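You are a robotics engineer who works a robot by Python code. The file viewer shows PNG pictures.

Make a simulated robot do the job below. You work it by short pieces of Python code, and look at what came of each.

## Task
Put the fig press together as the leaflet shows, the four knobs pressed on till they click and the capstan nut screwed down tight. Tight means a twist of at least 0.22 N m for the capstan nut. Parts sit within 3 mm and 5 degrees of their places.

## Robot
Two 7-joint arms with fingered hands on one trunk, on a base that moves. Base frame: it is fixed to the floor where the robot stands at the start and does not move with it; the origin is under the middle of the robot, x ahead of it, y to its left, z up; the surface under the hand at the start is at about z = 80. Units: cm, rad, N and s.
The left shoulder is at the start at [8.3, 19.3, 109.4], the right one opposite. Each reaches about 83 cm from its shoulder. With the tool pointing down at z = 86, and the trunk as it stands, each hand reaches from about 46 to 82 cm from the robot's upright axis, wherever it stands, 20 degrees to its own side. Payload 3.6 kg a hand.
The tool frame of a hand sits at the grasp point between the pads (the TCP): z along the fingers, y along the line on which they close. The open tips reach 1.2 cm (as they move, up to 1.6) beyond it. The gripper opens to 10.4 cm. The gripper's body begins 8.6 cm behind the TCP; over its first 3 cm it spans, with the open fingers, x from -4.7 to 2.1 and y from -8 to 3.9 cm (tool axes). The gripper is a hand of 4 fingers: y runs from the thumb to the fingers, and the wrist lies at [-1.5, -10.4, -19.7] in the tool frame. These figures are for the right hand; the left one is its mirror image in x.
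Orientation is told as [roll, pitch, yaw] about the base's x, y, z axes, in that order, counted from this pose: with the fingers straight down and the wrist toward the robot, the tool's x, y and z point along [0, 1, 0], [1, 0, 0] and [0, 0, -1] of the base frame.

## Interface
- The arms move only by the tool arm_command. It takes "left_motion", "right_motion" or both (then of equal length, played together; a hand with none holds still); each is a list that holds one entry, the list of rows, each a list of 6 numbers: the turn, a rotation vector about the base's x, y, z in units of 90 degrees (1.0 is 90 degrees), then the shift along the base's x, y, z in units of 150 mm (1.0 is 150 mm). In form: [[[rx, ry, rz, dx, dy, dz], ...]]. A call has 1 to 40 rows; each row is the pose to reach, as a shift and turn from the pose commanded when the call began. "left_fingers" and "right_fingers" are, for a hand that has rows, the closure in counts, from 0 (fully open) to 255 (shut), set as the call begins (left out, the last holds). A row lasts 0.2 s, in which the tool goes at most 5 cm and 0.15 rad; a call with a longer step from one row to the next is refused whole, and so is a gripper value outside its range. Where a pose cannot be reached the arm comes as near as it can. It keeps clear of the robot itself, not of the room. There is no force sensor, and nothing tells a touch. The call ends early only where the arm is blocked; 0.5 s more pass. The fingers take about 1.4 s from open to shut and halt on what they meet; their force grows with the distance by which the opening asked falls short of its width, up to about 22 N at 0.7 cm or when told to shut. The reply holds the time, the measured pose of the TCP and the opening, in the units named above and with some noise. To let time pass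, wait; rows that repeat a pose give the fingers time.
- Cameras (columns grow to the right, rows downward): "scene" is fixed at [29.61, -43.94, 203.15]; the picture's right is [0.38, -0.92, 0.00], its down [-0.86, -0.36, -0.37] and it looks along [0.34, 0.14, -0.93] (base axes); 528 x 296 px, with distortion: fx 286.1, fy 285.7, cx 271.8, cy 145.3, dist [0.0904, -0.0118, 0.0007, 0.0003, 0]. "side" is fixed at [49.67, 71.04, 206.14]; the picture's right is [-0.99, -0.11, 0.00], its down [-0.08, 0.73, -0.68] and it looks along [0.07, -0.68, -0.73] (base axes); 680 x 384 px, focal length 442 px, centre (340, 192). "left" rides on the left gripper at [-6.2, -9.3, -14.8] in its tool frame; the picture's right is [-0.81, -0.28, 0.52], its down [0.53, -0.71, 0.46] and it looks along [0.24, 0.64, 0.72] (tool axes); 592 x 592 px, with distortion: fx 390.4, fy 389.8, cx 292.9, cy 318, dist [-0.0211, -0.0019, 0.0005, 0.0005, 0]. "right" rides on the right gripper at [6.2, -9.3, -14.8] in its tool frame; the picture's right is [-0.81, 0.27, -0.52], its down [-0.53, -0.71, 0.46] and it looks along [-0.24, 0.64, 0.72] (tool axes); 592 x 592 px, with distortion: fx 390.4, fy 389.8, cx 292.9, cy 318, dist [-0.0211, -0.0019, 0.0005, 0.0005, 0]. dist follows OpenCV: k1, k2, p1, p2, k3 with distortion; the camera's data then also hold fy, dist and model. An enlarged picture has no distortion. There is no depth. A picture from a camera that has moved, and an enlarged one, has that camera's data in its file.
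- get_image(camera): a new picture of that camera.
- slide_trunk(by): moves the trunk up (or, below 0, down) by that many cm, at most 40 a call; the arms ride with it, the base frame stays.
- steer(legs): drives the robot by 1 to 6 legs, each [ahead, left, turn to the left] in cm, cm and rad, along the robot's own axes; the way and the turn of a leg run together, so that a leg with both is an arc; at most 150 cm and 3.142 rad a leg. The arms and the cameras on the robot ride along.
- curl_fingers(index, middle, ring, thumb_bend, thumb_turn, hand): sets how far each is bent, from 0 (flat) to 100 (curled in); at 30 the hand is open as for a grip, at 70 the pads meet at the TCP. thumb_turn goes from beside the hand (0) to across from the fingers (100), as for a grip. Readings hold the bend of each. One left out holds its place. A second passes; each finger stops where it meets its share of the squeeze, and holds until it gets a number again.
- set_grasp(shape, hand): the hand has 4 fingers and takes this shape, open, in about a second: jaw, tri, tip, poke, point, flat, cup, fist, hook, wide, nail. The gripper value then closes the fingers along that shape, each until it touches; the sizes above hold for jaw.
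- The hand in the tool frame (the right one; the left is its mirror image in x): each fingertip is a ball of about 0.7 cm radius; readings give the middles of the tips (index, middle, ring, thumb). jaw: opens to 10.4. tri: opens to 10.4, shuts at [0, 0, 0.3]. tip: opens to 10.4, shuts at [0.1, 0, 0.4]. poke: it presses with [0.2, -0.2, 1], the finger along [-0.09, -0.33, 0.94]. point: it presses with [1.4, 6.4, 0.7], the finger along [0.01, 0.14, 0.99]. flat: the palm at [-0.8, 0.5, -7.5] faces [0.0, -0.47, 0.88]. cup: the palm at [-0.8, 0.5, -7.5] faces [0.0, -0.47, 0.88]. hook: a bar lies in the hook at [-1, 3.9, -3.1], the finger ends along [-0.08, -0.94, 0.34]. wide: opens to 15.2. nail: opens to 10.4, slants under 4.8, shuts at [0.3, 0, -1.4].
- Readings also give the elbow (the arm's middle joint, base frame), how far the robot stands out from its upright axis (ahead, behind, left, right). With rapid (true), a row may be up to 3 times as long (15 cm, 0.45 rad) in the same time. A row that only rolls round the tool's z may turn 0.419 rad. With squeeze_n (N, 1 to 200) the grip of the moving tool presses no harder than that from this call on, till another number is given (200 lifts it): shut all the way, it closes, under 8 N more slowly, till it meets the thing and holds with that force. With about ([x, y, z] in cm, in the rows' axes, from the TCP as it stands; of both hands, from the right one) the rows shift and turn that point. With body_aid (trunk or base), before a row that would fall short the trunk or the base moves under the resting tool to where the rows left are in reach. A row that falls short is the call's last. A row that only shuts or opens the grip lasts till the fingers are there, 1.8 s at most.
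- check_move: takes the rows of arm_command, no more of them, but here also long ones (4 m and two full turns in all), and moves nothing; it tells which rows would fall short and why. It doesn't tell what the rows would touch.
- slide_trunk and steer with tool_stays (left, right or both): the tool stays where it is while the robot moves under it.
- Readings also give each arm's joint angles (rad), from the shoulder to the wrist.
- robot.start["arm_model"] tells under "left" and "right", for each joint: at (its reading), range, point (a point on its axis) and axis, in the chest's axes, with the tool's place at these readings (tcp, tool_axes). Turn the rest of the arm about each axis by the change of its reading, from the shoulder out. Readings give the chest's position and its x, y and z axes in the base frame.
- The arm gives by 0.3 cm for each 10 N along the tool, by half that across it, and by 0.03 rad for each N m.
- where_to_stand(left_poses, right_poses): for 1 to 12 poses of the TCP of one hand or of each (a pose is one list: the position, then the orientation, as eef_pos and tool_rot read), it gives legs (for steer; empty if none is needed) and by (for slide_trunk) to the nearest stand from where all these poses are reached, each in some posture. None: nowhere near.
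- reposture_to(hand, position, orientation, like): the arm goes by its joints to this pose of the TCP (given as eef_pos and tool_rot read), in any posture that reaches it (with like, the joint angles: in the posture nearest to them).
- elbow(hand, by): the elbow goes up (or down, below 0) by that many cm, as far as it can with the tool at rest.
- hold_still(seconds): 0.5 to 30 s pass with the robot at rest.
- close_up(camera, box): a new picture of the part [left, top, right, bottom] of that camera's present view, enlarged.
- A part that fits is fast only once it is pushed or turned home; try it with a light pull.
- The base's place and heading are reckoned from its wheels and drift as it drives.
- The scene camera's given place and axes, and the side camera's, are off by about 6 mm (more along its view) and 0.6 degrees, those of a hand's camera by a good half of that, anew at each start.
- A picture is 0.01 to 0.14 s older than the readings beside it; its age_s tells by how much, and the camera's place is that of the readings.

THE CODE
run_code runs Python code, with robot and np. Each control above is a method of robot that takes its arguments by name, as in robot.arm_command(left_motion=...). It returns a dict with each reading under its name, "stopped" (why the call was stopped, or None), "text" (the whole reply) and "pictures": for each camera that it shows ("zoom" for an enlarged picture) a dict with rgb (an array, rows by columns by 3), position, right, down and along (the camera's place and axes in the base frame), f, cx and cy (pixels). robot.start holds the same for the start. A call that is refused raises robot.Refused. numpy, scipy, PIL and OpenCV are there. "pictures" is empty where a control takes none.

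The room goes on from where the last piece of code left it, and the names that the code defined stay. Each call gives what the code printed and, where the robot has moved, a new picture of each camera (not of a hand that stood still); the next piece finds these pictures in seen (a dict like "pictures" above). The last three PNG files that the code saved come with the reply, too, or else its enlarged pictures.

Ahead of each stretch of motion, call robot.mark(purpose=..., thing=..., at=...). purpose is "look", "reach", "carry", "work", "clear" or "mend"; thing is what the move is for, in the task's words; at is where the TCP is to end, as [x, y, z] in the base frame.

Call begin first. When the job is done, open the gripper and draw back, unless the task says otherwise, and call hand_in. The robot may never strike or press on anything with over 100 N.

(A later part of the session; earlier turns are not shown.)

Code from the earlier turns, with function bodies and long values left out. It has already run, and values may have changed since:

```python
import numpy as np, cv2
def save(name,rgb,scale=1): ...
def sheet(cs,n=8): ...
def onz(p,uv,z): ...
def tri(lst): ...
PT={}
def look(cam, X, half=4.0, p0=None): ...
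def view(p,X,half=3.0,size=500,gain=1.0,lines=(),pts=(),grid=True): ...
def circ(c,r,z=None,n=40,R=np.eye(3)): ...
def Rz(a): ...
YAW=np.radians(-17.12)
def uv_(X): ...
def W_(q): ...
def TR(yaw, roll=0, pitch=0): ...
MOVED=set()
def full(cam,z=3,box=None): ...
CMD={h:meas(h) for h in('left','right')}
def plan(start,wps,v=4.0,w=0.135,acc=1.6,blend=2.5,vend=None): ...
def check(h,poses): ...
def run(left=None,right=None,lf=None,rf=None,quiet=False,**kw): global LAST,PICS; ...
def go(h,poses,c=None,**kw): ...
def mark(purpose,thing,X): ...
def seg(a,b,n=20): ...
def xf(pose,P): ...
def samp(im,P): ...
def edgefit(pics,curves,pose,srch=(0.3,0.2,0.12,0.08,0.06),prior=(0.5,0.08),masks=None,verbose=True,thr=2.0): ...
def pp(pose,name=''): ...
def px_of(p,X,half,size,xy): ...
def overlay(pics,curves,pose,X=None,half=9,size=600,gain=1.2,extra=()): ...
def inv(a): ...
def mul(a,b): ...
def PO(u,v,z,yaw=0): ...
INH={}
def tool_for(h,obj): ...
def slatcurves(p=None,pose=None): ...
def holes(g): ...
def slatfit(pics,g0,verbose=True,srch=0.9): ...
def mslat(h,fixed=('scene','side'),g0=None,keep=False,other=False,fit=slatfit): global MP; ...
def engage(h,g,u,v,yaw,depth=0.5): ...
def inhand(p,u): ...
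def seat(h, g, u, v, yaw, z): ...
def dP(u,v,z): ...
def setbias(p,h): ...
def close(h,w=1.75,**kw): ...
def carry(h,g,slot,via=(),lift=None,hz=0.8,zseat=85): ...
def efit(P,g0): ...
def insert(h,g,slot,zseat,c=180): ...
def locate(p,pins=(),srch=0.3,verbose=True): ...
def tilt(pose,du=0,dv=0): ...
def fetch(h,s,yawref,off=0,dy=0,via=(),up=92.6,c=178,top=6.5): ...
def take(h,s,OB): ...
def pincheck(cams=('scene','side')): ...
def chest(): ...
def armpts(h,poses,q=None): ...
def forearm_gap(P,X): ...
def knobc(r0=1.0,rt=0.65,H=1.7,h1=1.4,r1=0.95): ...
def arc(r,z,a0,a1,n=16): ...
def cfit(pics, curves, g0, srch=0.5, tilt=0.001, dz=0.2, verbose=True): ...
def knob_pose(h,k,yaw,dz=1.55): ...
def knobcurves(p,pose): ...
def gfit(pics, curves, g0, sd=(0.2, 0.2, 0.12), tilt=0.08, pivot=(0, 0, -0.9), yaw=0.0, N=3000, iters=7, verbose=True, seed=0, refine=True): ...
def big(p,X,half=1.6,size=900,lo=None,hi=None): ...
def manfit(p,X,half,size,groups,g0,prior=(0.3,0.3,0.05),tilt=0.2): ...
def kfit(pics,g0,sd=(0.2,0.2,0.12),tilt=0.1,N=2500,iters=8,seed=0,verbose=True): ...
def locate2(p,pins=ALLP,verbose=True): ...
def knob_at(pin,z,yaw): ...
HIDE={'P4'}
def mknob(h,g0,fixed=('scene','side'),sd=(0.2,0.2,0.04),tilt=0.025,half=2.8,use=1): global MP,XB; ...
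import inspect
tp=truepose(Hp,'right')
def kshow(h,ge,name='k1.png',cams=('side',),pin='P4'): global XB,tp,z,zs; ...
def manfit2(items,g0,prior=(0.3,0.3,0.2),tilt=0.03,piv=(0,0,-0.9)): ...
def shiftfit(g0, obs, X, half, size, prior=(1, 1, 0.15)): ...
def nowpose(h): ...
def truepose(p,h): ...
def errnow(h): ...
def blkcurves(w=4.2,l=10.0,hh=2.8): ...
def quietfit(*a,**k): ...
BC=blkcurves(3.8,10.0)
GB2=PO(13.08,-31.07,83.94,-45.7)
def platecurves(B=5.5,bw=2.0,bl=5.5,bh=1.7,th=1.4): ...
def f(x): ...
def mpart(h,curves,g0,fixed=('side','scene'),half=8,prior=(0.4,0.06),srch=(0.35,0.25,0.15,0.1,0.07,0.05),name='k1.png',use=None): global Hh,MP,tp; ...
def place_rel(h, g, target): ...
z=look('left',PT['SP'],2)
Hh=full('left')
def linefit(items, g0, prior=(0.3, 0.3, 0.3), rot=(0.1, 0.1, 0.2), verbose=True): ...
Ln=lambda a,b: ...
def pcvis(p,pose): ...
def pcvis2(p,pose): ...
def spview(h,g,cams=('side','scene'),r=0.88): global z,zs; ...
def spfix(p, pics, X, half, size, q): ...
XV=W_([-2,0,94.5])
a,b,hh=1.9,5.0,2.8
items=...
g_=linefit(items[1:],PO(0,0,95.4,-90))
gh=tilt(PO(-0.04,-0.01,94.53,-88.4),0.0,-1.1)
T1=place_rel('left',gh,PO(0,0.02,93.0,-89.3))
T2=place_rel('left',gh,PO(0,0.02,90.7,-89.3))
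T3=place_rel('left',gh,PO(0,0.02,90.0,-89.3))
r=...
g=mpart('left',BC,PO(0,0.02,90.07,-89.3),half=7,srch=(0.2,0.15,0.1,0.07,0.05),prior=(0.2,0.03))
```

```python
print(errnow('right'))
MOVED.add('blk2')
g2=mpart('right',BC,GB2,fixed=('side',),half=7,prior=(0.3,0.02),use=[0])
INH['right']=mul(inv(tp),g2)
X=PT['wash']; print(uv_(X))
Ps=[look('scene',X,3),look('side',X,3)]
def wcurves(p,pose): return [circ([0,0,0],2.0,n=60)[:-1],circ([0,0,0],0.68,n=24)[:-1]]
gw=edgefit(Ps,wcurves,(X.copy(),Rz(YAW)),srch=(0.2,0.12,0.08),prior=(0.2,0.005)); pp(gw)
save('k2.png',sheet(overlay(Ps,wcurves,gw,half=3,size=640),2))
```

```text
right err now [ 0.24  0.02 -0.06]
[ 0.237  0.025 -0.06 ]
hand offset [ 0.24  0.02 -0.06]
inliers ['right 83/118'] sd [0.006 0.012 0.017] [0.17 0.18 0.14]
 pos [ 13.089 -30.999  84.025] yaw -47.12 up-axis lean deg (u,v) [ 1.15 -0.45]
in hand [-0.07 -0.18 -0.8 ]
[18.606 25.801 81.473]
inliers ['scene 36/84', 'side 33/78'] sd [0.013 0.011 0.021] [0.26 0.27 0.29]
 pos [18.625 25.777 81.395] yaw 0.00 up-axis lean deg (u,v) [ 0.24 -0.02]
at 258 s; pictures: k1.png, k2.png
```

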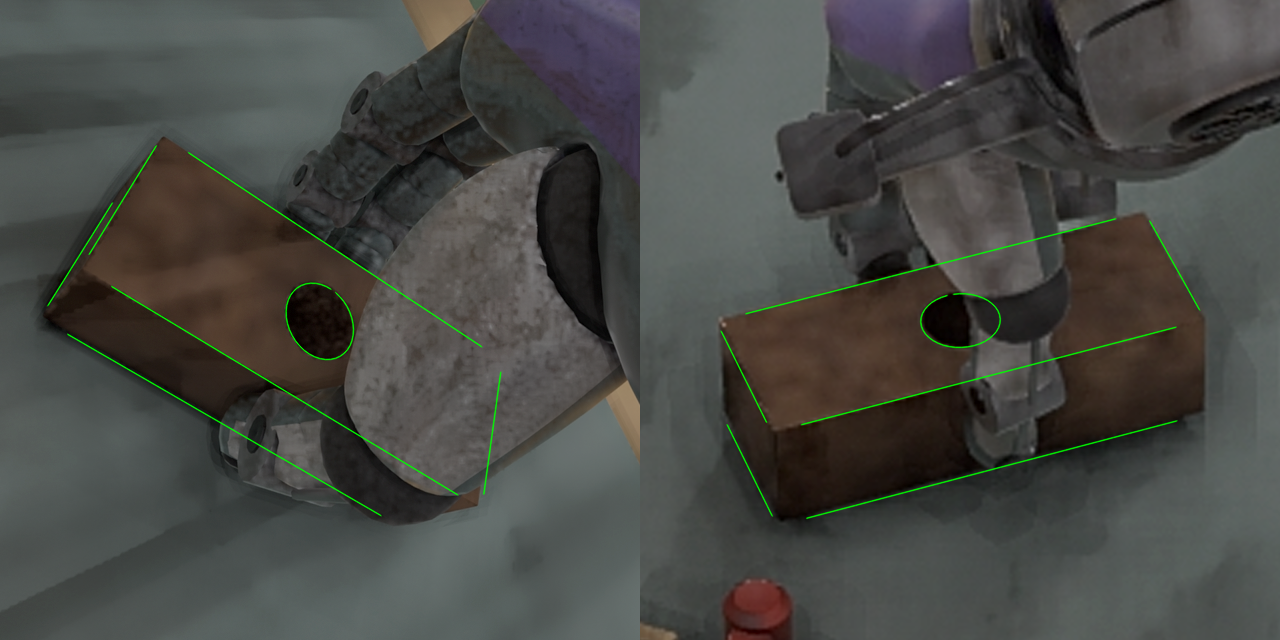

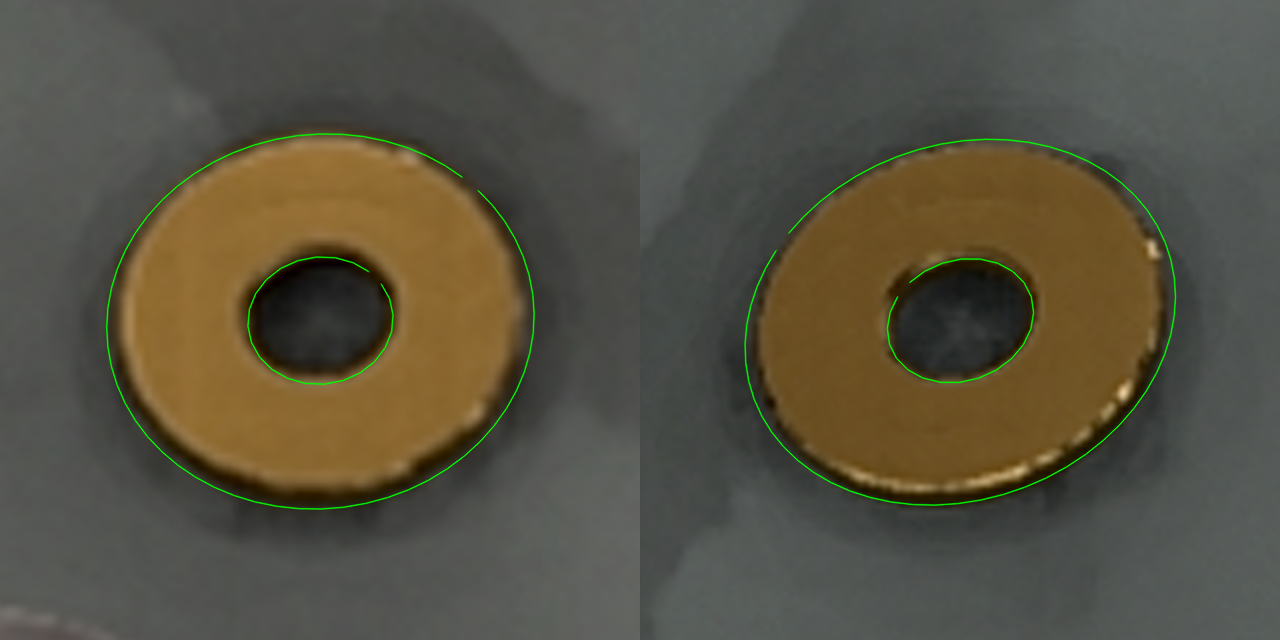

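```python
GW=PO(18.62,25.80,81.44,0)
p0,R=CMD['left']
mark('clear','dark block',p0+dP(0,0,8))
r=go('left',[(p0+dP(0,0,0.05),R),(p0+dP(0,0,0.15),R)],c=140); print(r['left_fingertips'])
p0,R=CMD['left']
Xw=GW[0]+[0,0,6.0]
Pl=plan(CMD['left'],[(p0+dP(0.2,0,4.5),R,2.2,1.5),(p0+dP(2.5,0.5,9.3),R,3,1.5),(W_([11,13,98]),TR(-45),4,5),(Xw,TR(0),4)],acc=1.6,w=0.14)
INH['right']=mul(inv(CMD['right']),g2)
T=tool_for('right',PO(0,0.03,99.6,0.7))
p0,R=CMD['right']
Pr=plan(CMD['right'],[(p0+dP(-0.3,0.3,7),R,1.8,3),(W_([7,-17,100]),TR(-25),2.6,6),(T[0]+dP(0.3,-0.8,1.4),T[1],2.6,1.2),(T[0],T[1],1)],acc=1.2)
print(len(Pl),len(Pr),check('left',Pl)[:30],check('right',Pr)[:30])
print([np.linalg.norm(a[0]-b[0]).round(0) for a,b in zip(Pl+[Pl[-1]]*20,Pr)])
mark('carry','second dark block',T[0])
r=run(left=Pl,right=Pr); errnow('right'); print(r['right_fingertips'])
INH['right']=mul(inv(tp),g2)
g=mpart('right',BC,None,half=7,srch=(0.25,0.15,0.1,0.07,0.05),prior=(0.2,0.03))
print('bottom of hole',uv_(xf(g,[0,0,-2.8])).round(2))
```

```text
left n=2 t=259.1 pos(press) [-0.04  0.04 89.69] err [0.06 0.17 0.25] rot err mrad [-2.  5.  0.] w 4.71 q [ 1.4   0.61 -1.2   1.78  1.45 -1.08 -0.56]
NOTE ["left joints allow a turn about the tool's z of: [2.618, -1.92]"]
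[[-0.89, 3.05, 0.4], [0.78, 2.95, 0.36], [2.46, -0.66, -5.64], [0.11, -3.25, 0.33]]
17 20 every row is in reach
left fin every row is in reach
right fi
[np.float64(34.0), np.float64(34.0), np.float64(34.0), np.float64(33.0), np.float64(33.0), np.float64(32.0), np.float64(32.0), np.float64(32.0), np.float64(32.0), np.float64(32.0), np.float64(33.0), np.float64(33.0), np.float64(34.0), np.float64(35.0), np.float64(36.0), np.float64(37.0), np.float64(36.0), np.float64(35.0), np.float64(34.0), np.float64(34.0)]
left n=20 t=263.7 pos(press) [18.62 26.01 87.7 ] err [0.   0.21 0.26] rot err mrad [-5. -3. -3.] w 4.68 q [ 1.4   0.8  -1.1   1.43  0.8  -0.99  0.65]
right n=20 t=263.7 pos(press) [ 0.11 -0.02 98.65] err [ 0.06  0.05 -0.21] rot err mrad [ 2.  9. -0.] w 2.99 q [ 1.6   0.45 -1.3   2.18  0.66 -1.81  1.45]
NOTE ["left joints allow a turn about the tool's z of: [1.222, -1.745]", "right joints allow a turn about the tool's z of: [1.571, -4.189]"]
right err now [0.36 0.11 0.07]
[[0.93, 2.35, 0.33], [-0.92, 2.46, 0.32], [-2.54, -0.47, -6.65], [-0.03, -2.45, 0.29]]
landmarks {'wash': 0.1} dv [0.01 0.05 0.03] [-0.9  0.4 -0.4]
cage edges 122/149 dv [0.03 0.2  0.11] [ 3.4  0.1 -0.9]
hand offset [ 0.35 -0.03 -0.07]
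inliers ['right 80/117', 'side 90/137', 'scene 45/101'] sd [0.005 0.006 0.01 ] [0.13 0.16 0.1 ]
 pos [ 0.181 -0.174 99.404] yaw 2.75 up-axis lean deg (u,v) [-0.38 -0.55]
in hand [-0.06 -0.21 -0.62]
bottom of hole [ 0.2  -0.15 96.6 ]
at 264 s; pictures: scene, right, left, side, k1.png
```

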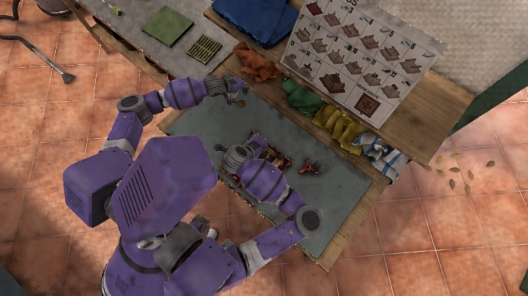

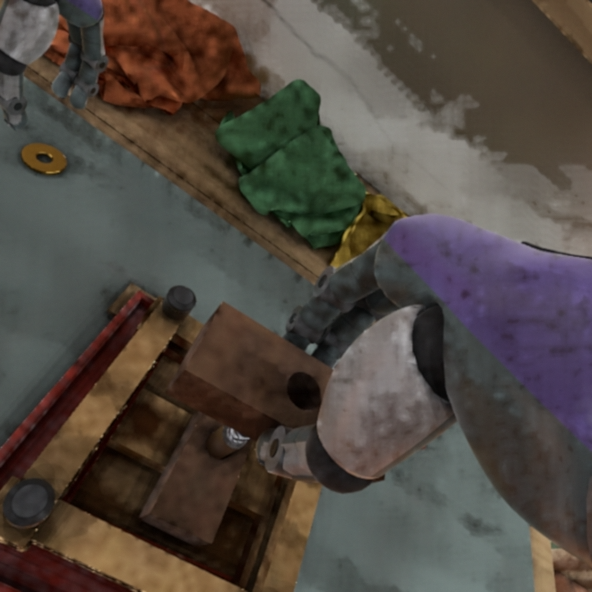

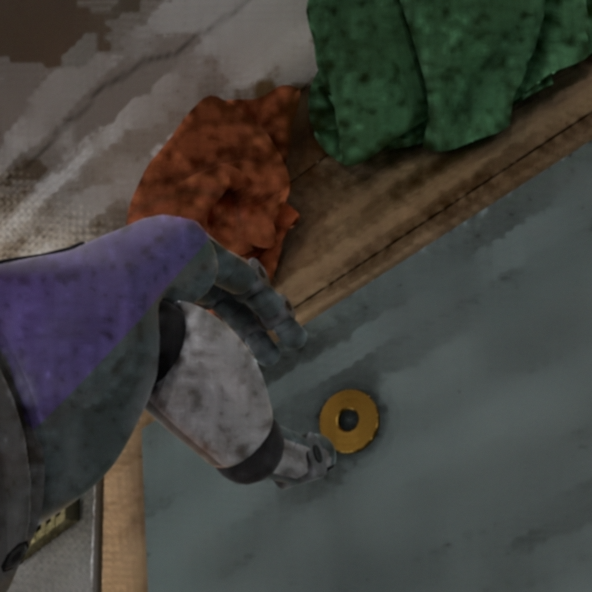

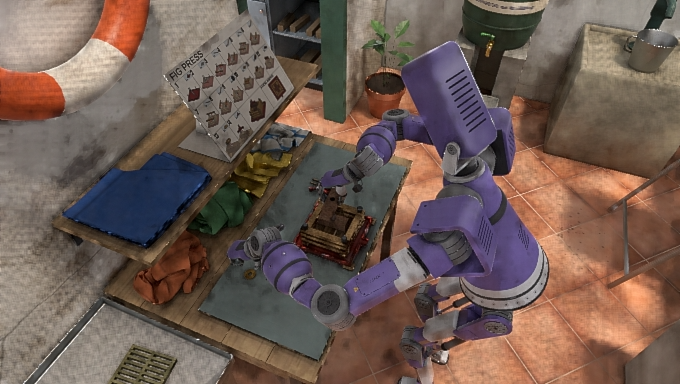

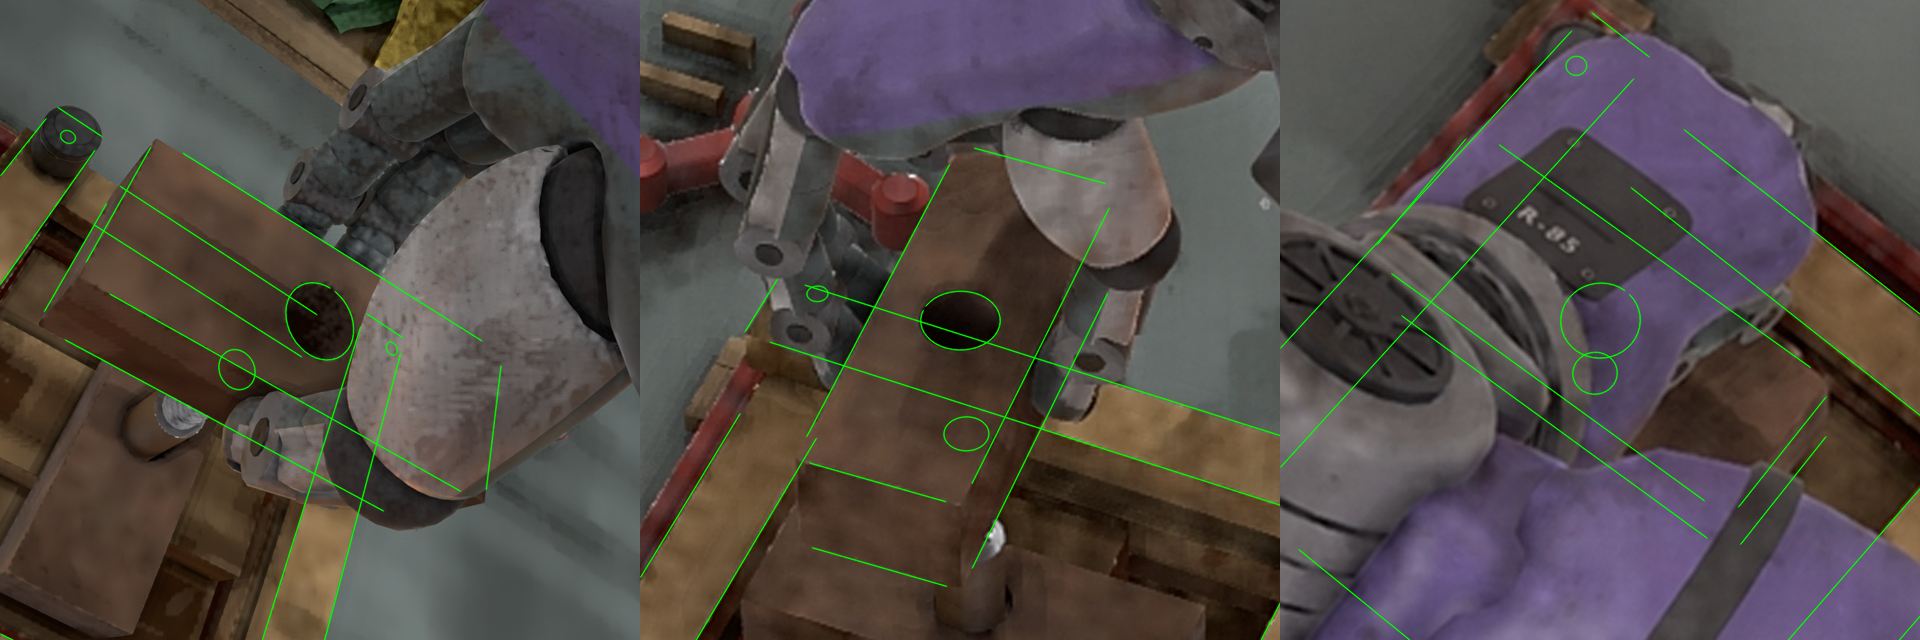

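```python
mark('reach','washer',GW[0]+[0,0,0.5])
r=robot.set_grasp(shape='nail',hand='left'); LAST=r; print(r['left_fingertips'],r['left_width'])
T1=place_rel('right',g,PO(0,0.03,98.9,0.7)); T2=place_rel('right',g,PO(0,0.03,95.4,0.7))
Pr=plan(CMD['right'],[(T1[0],T1[1],0.6,0.2),(T2[0],T2[1],0.9)],w=0.2)
p0,R=CMD['left']
Pl=plan(CMD['left'],[(p0+dP(0,-0.1,-3.6),R,0.8)])
mark('carry','second dark block',T2[0]-[0,0,2.5])
r=run(right=Pr,left=Pl,lf=138); errnow('right'); print(r['left_fingertips'],r['left_width'])
HIDE.discard('SP')
g=mpart('right',BC,PO(0,0.03,95.4,0.7),fixed=('side',),half=7,srch=(0.25,0.15,0.1,0.07,0.05),prior=(0.2,0.03))
print('bottom of hole',uv_(xf(g,[0,0,-2.8])).round(2))
spview('right',g,cams=('side',),r=0.9)
```

```text
[[-0.08, 5.85, 0.31], [0.87, -0.32, -4.32], [2.46, -0.75, -5.48], [-0.05, -5.9, 0.23]] 10.27
left n=6 t=266.3 pos(press) [18.64 25.72 83.97] err [0.02 0.02 0.13] rot err mrad [-5. -3. -3.] w 4.27 q [ 1.35  0.76 -1.11  1.36  0.76 -0.92  0.66]
right n=6 t=266.3 pos(press) [-0.16  0.14 94.63] err [-0.03  0.01 -0.23] rot err mrad [0. 5. 6.] w 2.97 q [ 1.53  0.44 -1.37  2.15  0.55 -1.78  1.48]
NOTE ["left joints allow a turn about the tool's z of: [1.222, -1.745]", "right joints allow a turn about the tool's z of: [1.396, -4.363]"]
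right err now [ 0.13  0.06 -0.29]
[[-0.03, 2.77, -1.4], [0.91, -0.41, -4.8], [2.53, -0.71, -5.62], [-0.08, -2.93, -1.39]] 4.27
landmarks {'wash': 0.0} dv [0.02 0.01 0.02] [-0.3  0.5  0.1]
cage edges 109/152 dv [0.04 0.13 0.03] [ 4.3  2.1 -1.7]
hand offset [ 0.14 -0.05 -0.3 ]
inliers ['right 72/111', 'side 91/134'] sd [0.007 0.009 0.014] [0.18 0.16 0.12]
 pos [-0.097  0.056 95.228] yaw 0.13 up-axis lean deg (u,v) [-0.17  0.34]
in hand [-0.02 -0.09 -0.67]
bottom of hole [-0.09  0.04 92.43]
at 266 s; pictures: scene, right, left, side, k1.png, k2.png
```

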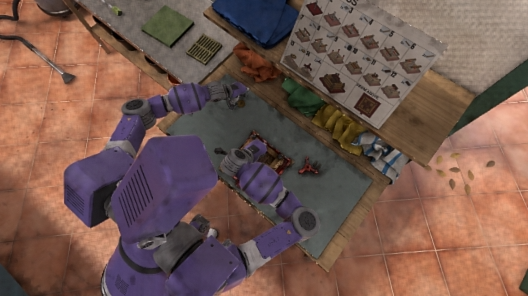

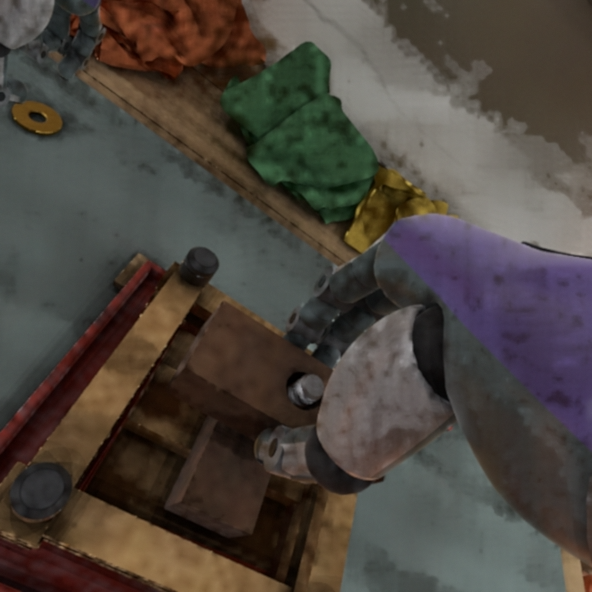

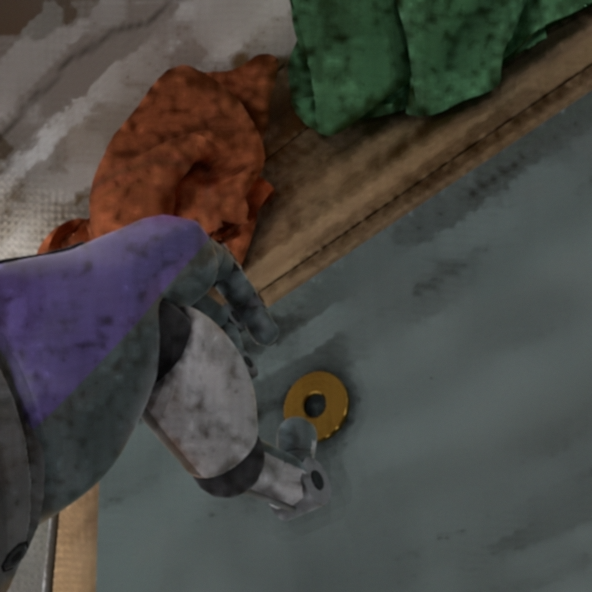

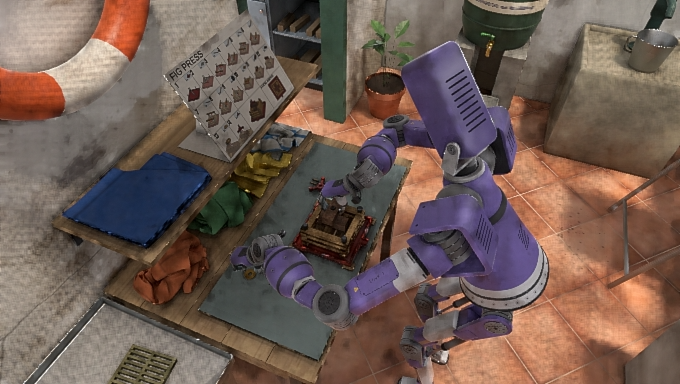

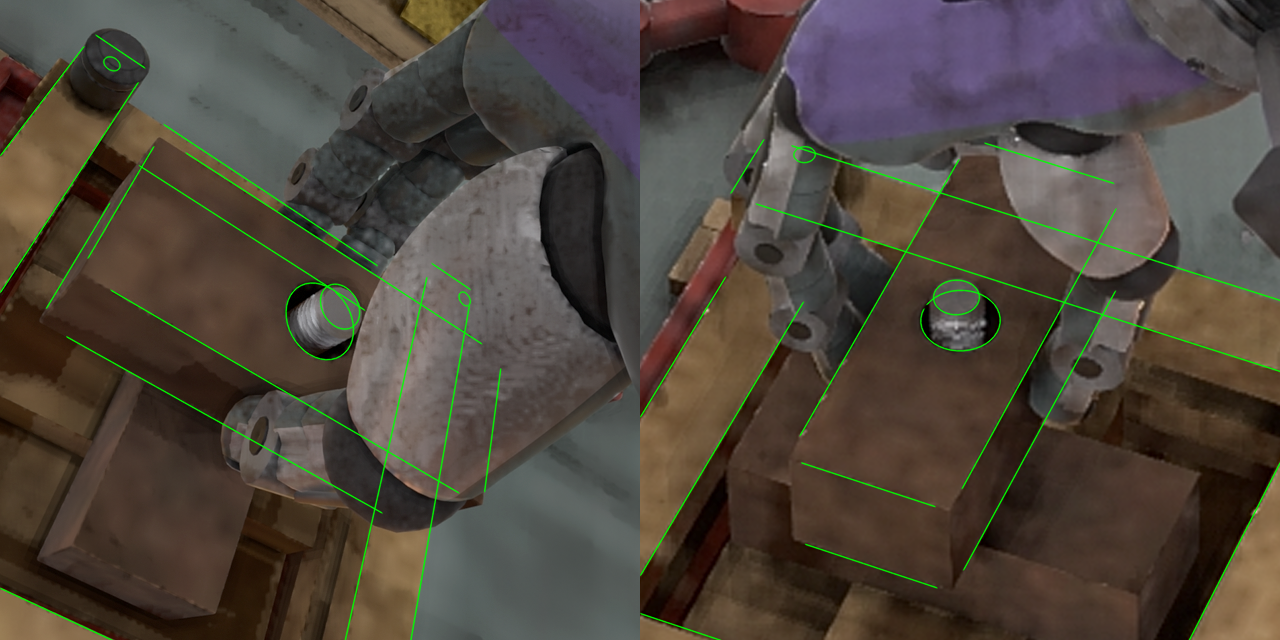

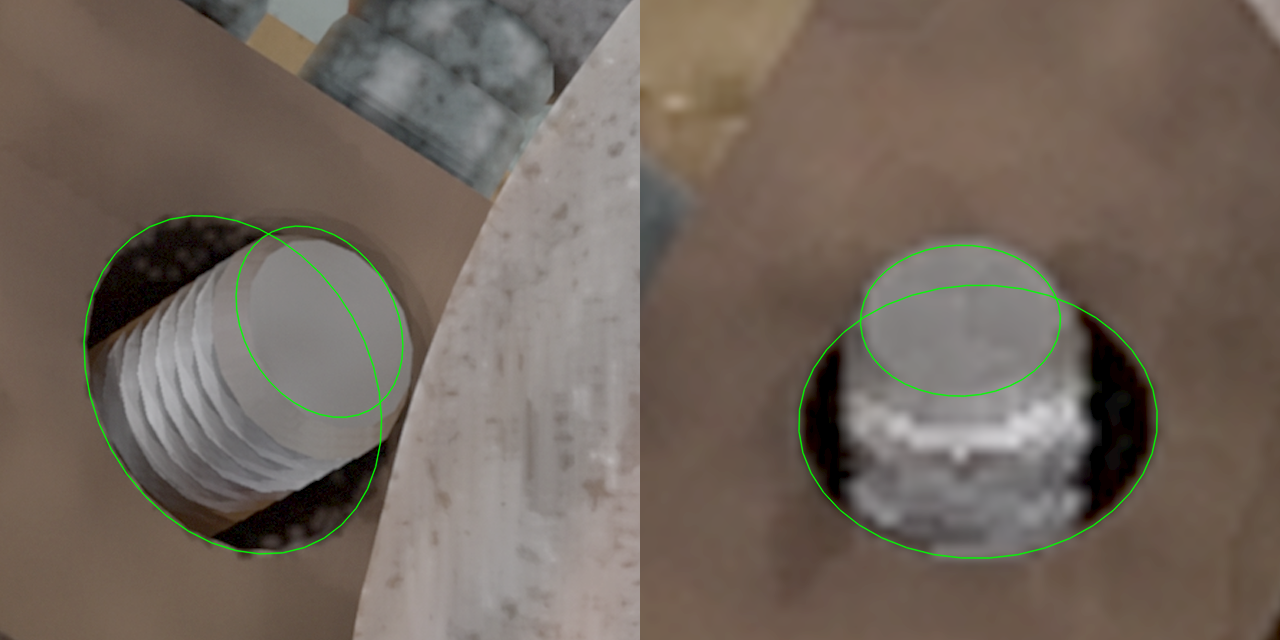

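```python
spfix(z,[z,Hh],PT['SP'],1.6,640,(330,333))
g=edgefit(MP,BC,g,srch=(0.12,0.08,0.06,0.05),prior=(0.2,0.02)); pp(g); print('bottom of hole',uv_(xf(g,[0,0,-2.8])).round(2))
e0=errnow('right')
zt=uv_(g[0])[2]
T1=place_rel('right',g,PO(0,0.03,zt-0.05,0.8)); T2=place_rel('right',g,PO(0,0.03,94.4,0.8))
r=go('right',plan(CMD['right'],[(T1[0],T1[1],0.3,0.02),(T2[0],T2[1],0.3)],w=0.3)); errnow('right'); print(r['right_fingertips'])
g=mpart('right',BC,PO(0,0.03,94.4,0.8),fixed=('side',),half=7,srch=(0.25,0.15,0.1,0.07,0.05),prior=(0.2,0.03))
print('bottom of hole',uv_(xf(g,[0,0,-2.8])).round(2))
```

```text
camera shift [-0.05 -0.06  0.01]
inliers ['right 62/112', 'side 91/134'] sd [0.006 0.008 0.013] [0.16 0.17 0.13]
 pos [-0.129  0.146 95.33 ] yaw 0.02 up-axis lean deg (u,v) [0.3 0.3]
bottom of hole [-0.14  0.13 92.53]
right err now [ 0.13  0.06 -0.29]
right n=4 t=267.4 pos(press) [ 0.01 -0.   93.8 ] err [ 0.01 -0.02 -0.13] rot err mrad [-1.  1.  2.] w 2.97 q [ 1.52  0.45 -1.38  2.15  0.52 -1.74  1.48]
NOTE ["right joints allow a turn about the tool's z of: [1.396, -4.363]"]
right err now [ 0.11  0.06 -0.03]
[[0.93, 2.35, 0.33], [-0.89, 2.32, 0.45], [-2.54, -0.47, -6.65], [-0.05, -2.36, 0.35]]
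landmarks {'wash': 0.0} dv [0.02 0.01 0.02] [-0.2  0.4  0.1]
cage edges 110/147 dv [-0.01  0.12  0.12] [ 4.9  1.5 -0.7]
hand offset [ 0.18 -0.   -0.13]
inliers ['right 80/113', 'side 80/135'] sd [0.007 0.007 0.012] [0.14 0.16 0.11]
 pos [ 0.055 -0.059 94.505] yaw 0.81 up-axis lean deg (u,v) [-0.66 -0.22]
in hand [-0.07 -0.11 -0.71]
bottom of hole [ 0.09 -0.05 91.71]
at 267 s; pictures: scene, right, left, side, k1.png
```

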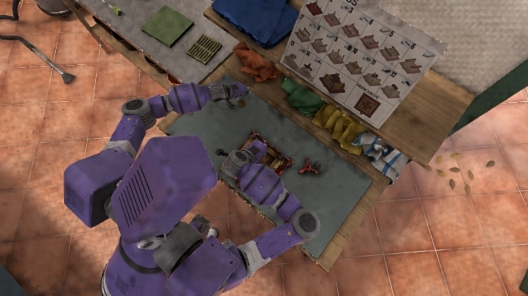

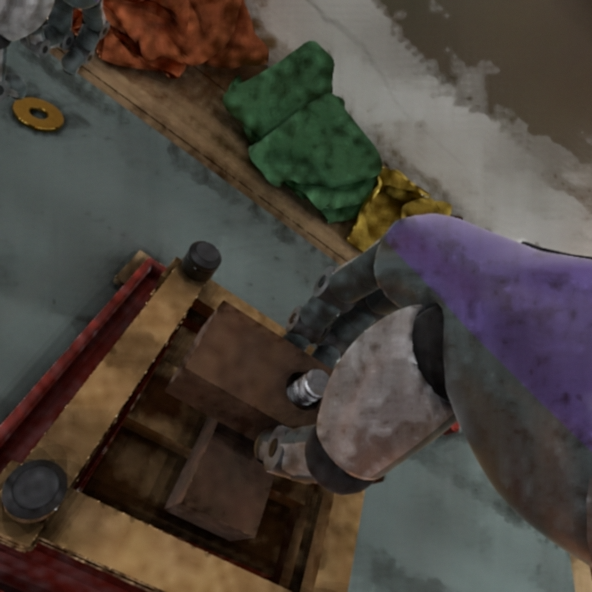

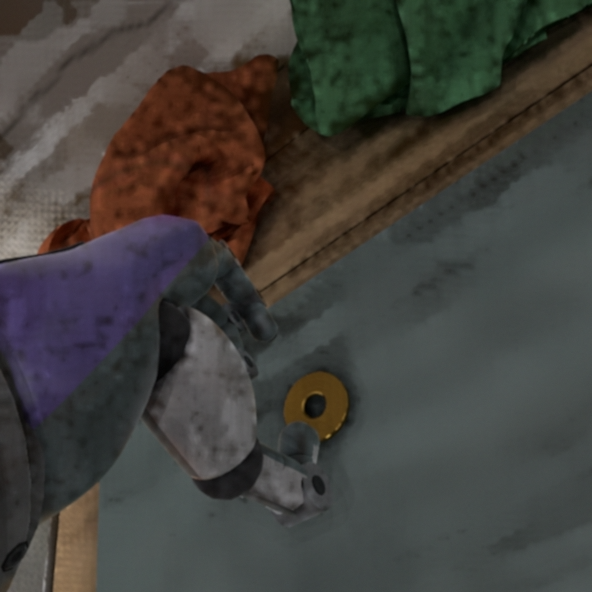

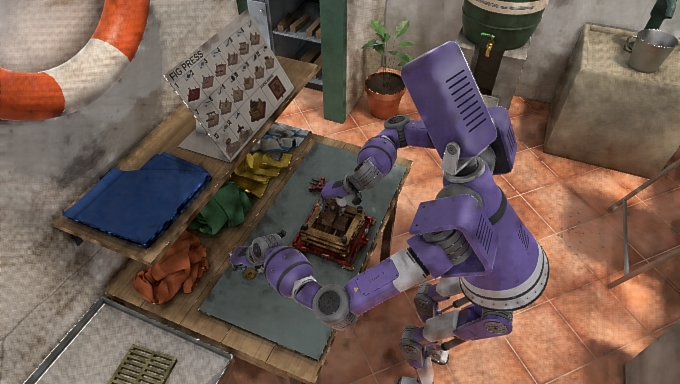

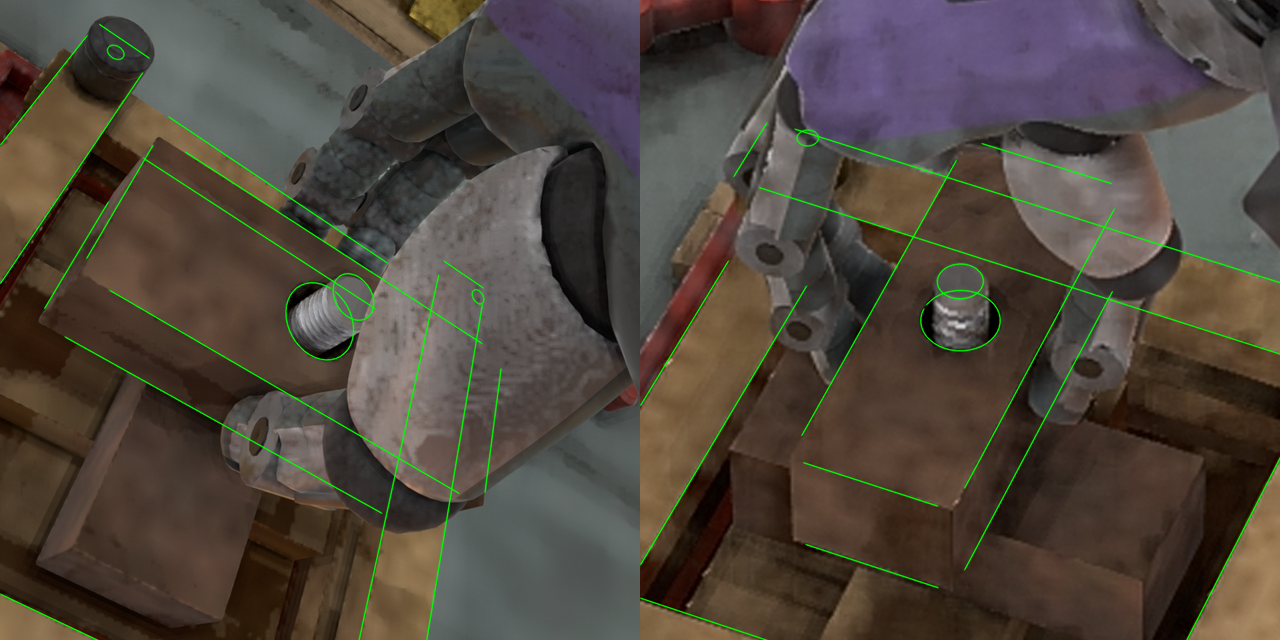

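```python
T2=place_rel('right',g,PO(0.0,0.0,93.3,0.8)); T3=place_rel('right',g,PO(0.0,0.0,92.8,0.8))
mark('carry','second dark block',T3[0])
r=go('right',plan(CMD['right'],[(T2[0],T2[1],0.7,0.2),(T3[0],T3[1],0.35)])); errnow('right'); print(r['right_fingertips'])
g=mpart('right',BC,PO(0,0.03,92.87,0.8),fixed=('side',),half=7,srch=(0.25,0.15,0.1,0.07,0.05),prior=(0.2,0.03))
def b1vis(p,pose):
    out=[seg([s*1.9,-2.9,0],[s*1.9,-4.8,0],12) for s in(1,-1)]+[seg([1.7,-5,0],[-1.7,-5,0],14)]
    if p['cam']=='side': out+=[seg([-1.9,-2.9,-2.8],[-1.9,-4.0,-2.8],6),seg([-1.9,3.6,0],[-1.9,4.8,0],6),seg([-1.7,5,0],[0.5,5,0],8),seg([-1.9,-5,-0.2],[-1.9,-5,-2.0],8),seg([-1.9,5,-0.2],[-1.9,5,-2.0],8)]
    return out
g1=edgefit(MP,b1vis,PO(0,0,90.07,-89),srch=(0.25,0.15,0.1,0.07),prior=(0.08,0.03)); pp(g1)
save('k2.png',sheet(overlay(MP,b1vis,g1,half=7,size=640),2))
```

```text
right n=4 t=268.6 pos(press) [ 0.04  0.12 92.22] err [ 0.1   0.05 -0.  ] rot err mrad [-0. -2.  3.] w 2.97 q [ 1.51  0.45 -1.42  2.13  0.5  -1.71  1.49]
NOTE ["right joints allow a turn about the tool's z of: [1.396, -4.189]"]
right err now [0.07 0.06 0.04]
[[0.93, 2.35, 0.33], [-0.89, 2.32, 0.45], [-2.54, -0.47, -6.65], [-0.05, -2.36, 0.35]]
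landmarks {'wash': 0.0} dv [-0.    0.01  0.01] [-0.2 -0.  -0.1]
cage edges 128/156 dv [-0.02  0.15  0.14] [7.7 0.  1.1]
hand offset [ 0.16  0.03 -0.1 ]
inliers ['right 80/114', 'side 88/135'] sd [0.006 0.008 0.012] [0.14 0.16 0.11]
 pos [ 0.072 -0.012 92.853] yaw 1.23 up-axis lean deg (u,v) [-0.28 -0.05]
in hand [-0.11 -0.02 -0.73]
inliers ['right 26/38', 'side 60/74'] sd [0.007 0.019 0.028] [0.35 0.24 0.19]
 pos [-0.006 -0.118 89.932] yaw -89.35 up-axis lean deg (u,v) [ 0.31 -0.1 ]
at 269 s; pictures: scene, right, side, k1.png, k2.png
```

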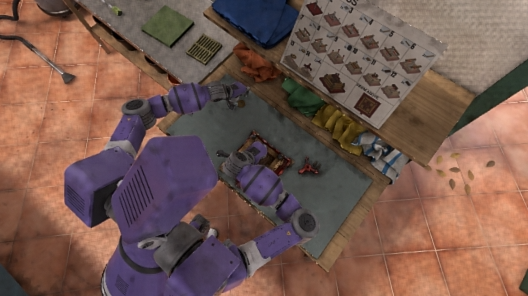

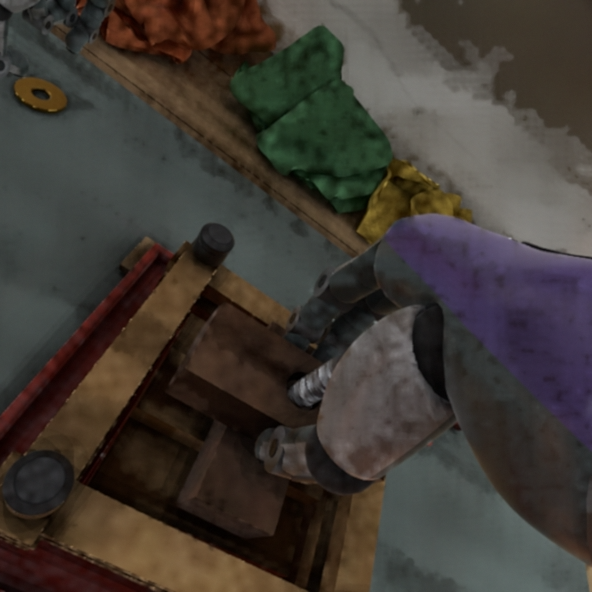

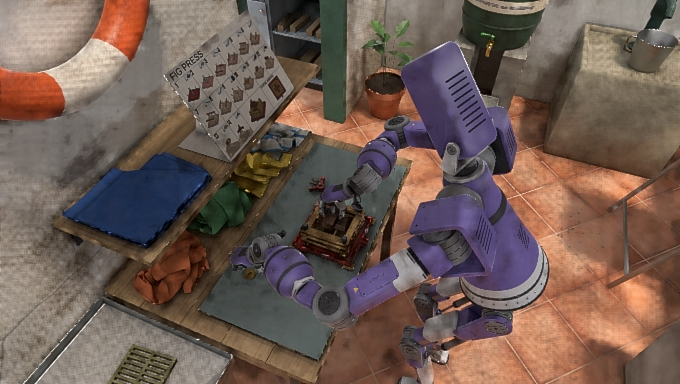

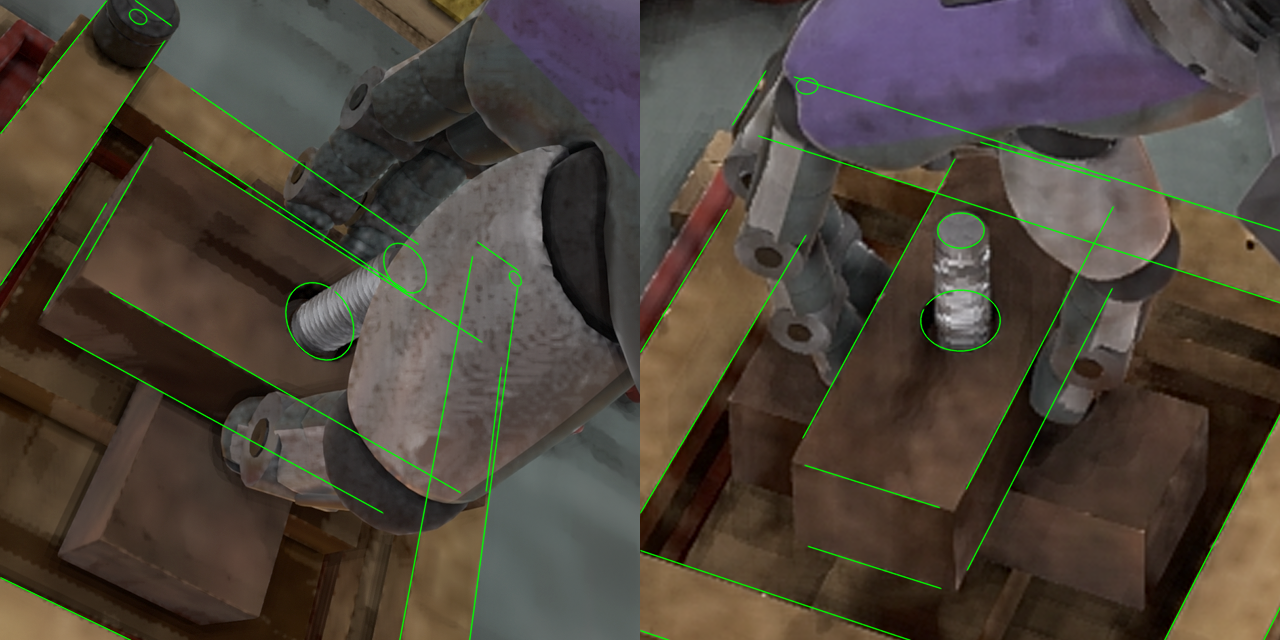

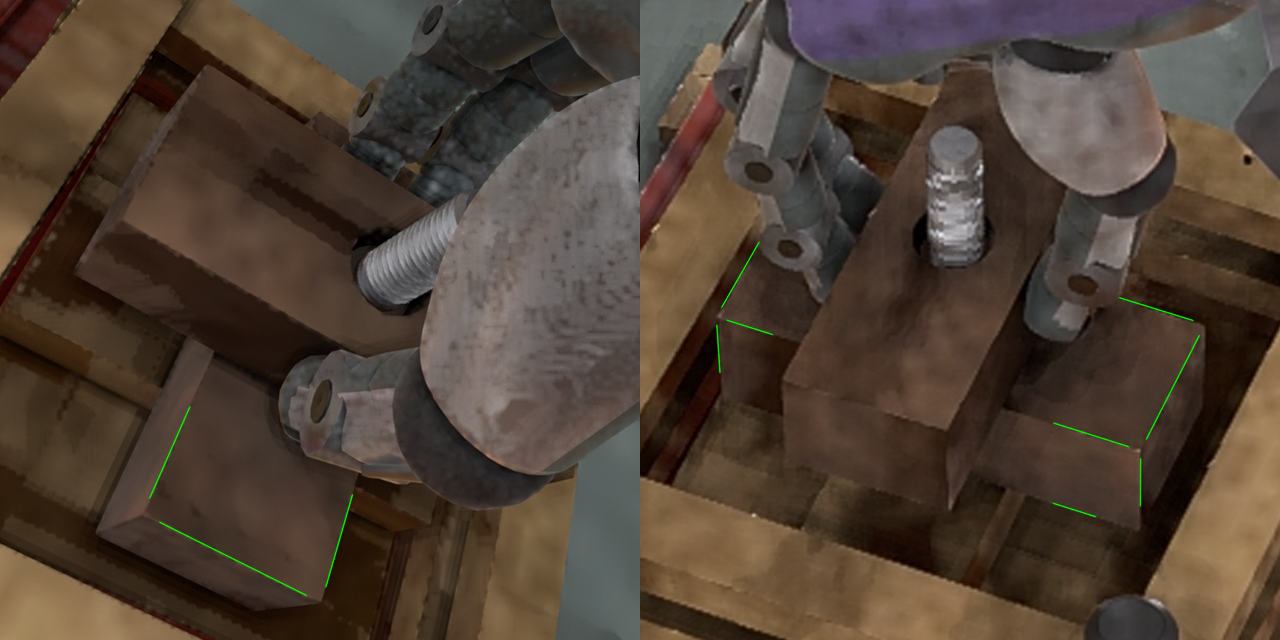

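```python
X=PT['nut']; print(uv_(X))
Ps=[look('scene',X,7),look('side',X,7)]
save('k1.png',np.hstack([view(p,X,6.5,900,1.5,grid=False) for p in Ps]))
Hl=full('left'); locate2(Hl); errnow('left'); print(LAST['left_fingertips'],LAST['left_width'])
zl=look('left',GW[0]+[0,0,1],5); zl['dv']=Hl.get('dv',0); zs_=look('side',GW[0]+[0,0,1],5); zc=look('scene',GW[0]+[0,0,1],5)
def wcurves(p,pose): return [circ([0,0,0],1.9,n=60)[:-1],circ([0,0,0],0.69,n=24)[:-1]]
save('k2.png',np.hstack([view(p,GW[0]+[0,0,1],5,640,1.6,grid=False,lines=[xf(GW,c) for c in wcurves(p,GW)]) for p in(zl,zs_,zc)]))
```

```text
[ 13.096 -18.039  83.347]
landmarks {'wash': 0.1} dv [ 0.12  0.05 -0.02] [-0.5  1.  -0.2]
cage edges 0/0 dv [ 0.13  0.06 -0.01] [-0.4  0.4 -0.1]
left err now [-0.01  0.01  0.3 ]
[[-0.12, 3.01, -1.41], [0.92, -0.36, -4.66], [2.53, -0.71, -5.62], [-0.16, -3.17, -1.32]] 4.73
at 269 s; pictures: k1.png, k2.png
```

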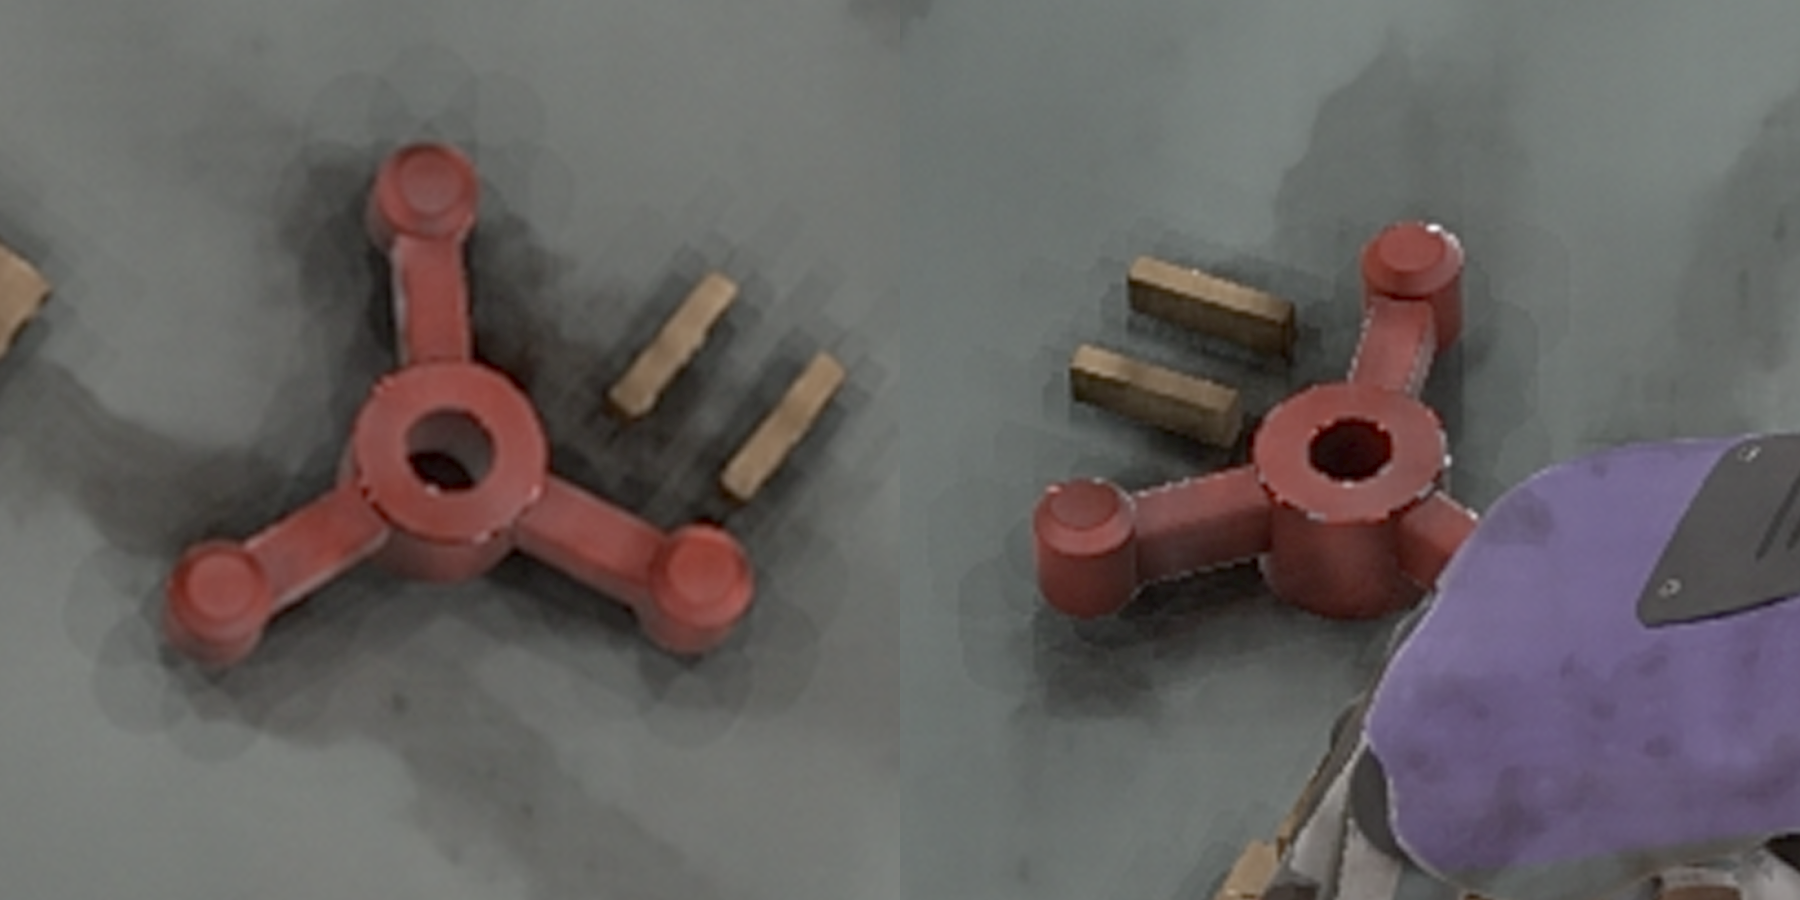

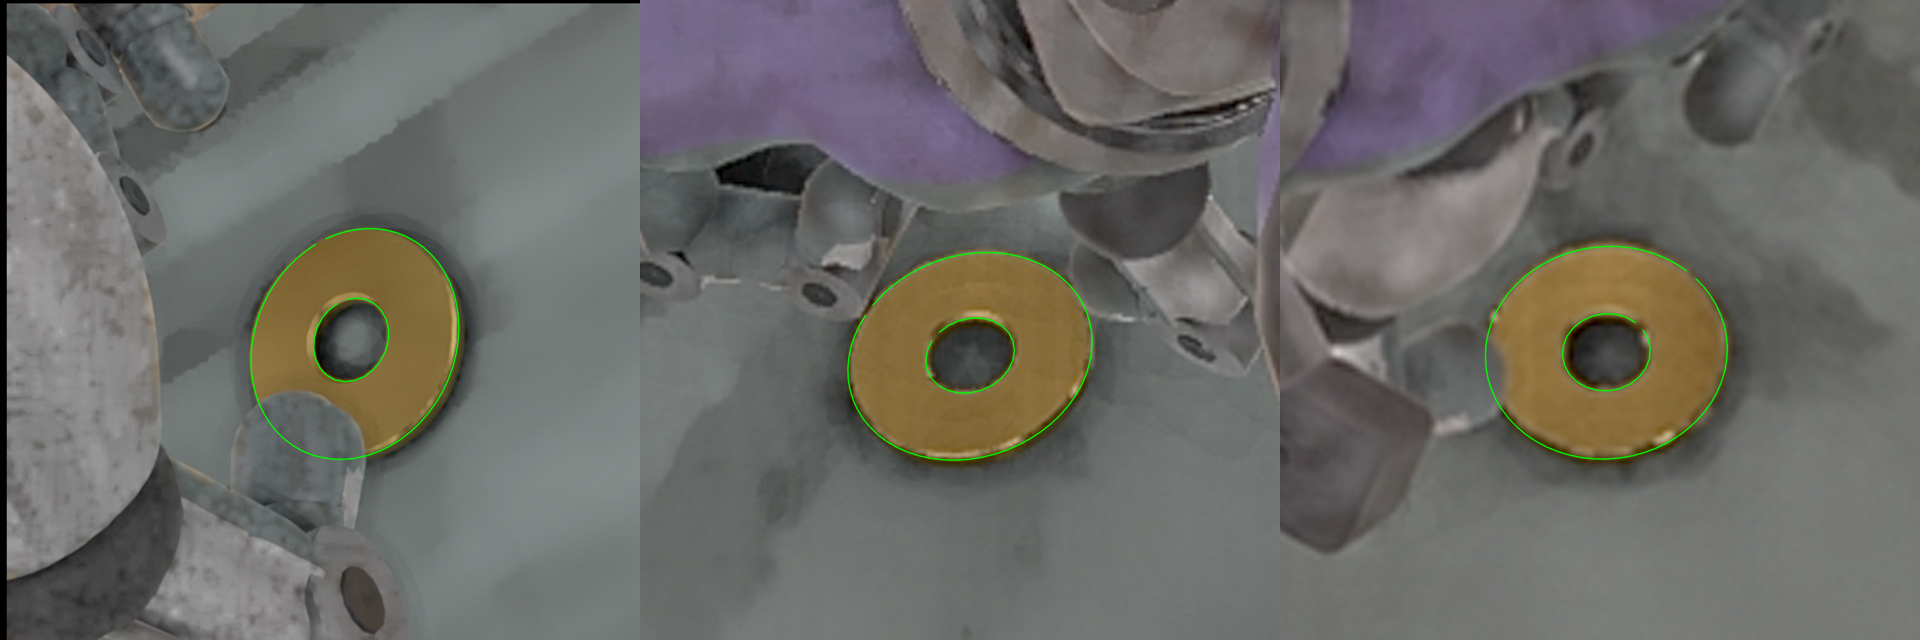

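```python
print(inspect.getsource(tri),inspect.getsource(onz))
def T2_(qa,qb): return tri([(Ps[0],px_of(Ps[0],X,6.5,900,qa)),(Ps[1],px_of(Ps[1],X,6.5,900,qb))])
for nm,qa,qb in(('hub',(451,450),(451,451)),('A',(425,181),(183,505)),('C',(706,565),(511,249)),('rail1a',(722,283),(240,362-8)),):
    try:
        o=T2_(qa,qb); o=o[0] if isinstance(o,tuple) else o; print(nm,uv_(o).round(2))
    except Exception as e: print(e)
```

```text
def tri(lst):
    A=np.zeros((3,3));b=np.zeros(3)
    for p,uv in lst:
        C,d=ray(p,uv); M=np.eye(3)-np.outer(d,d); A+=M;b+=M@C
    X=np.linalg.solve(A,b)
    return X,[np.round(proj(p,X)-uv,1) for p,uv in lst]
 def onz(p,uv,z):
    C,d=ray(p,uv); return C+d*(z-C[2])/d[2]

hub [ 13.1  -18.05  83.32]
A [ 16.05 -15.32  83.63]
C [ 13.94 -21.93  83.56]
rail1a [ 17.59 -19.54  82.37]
at 269 s; pictures: none, as the robot has not moved
```

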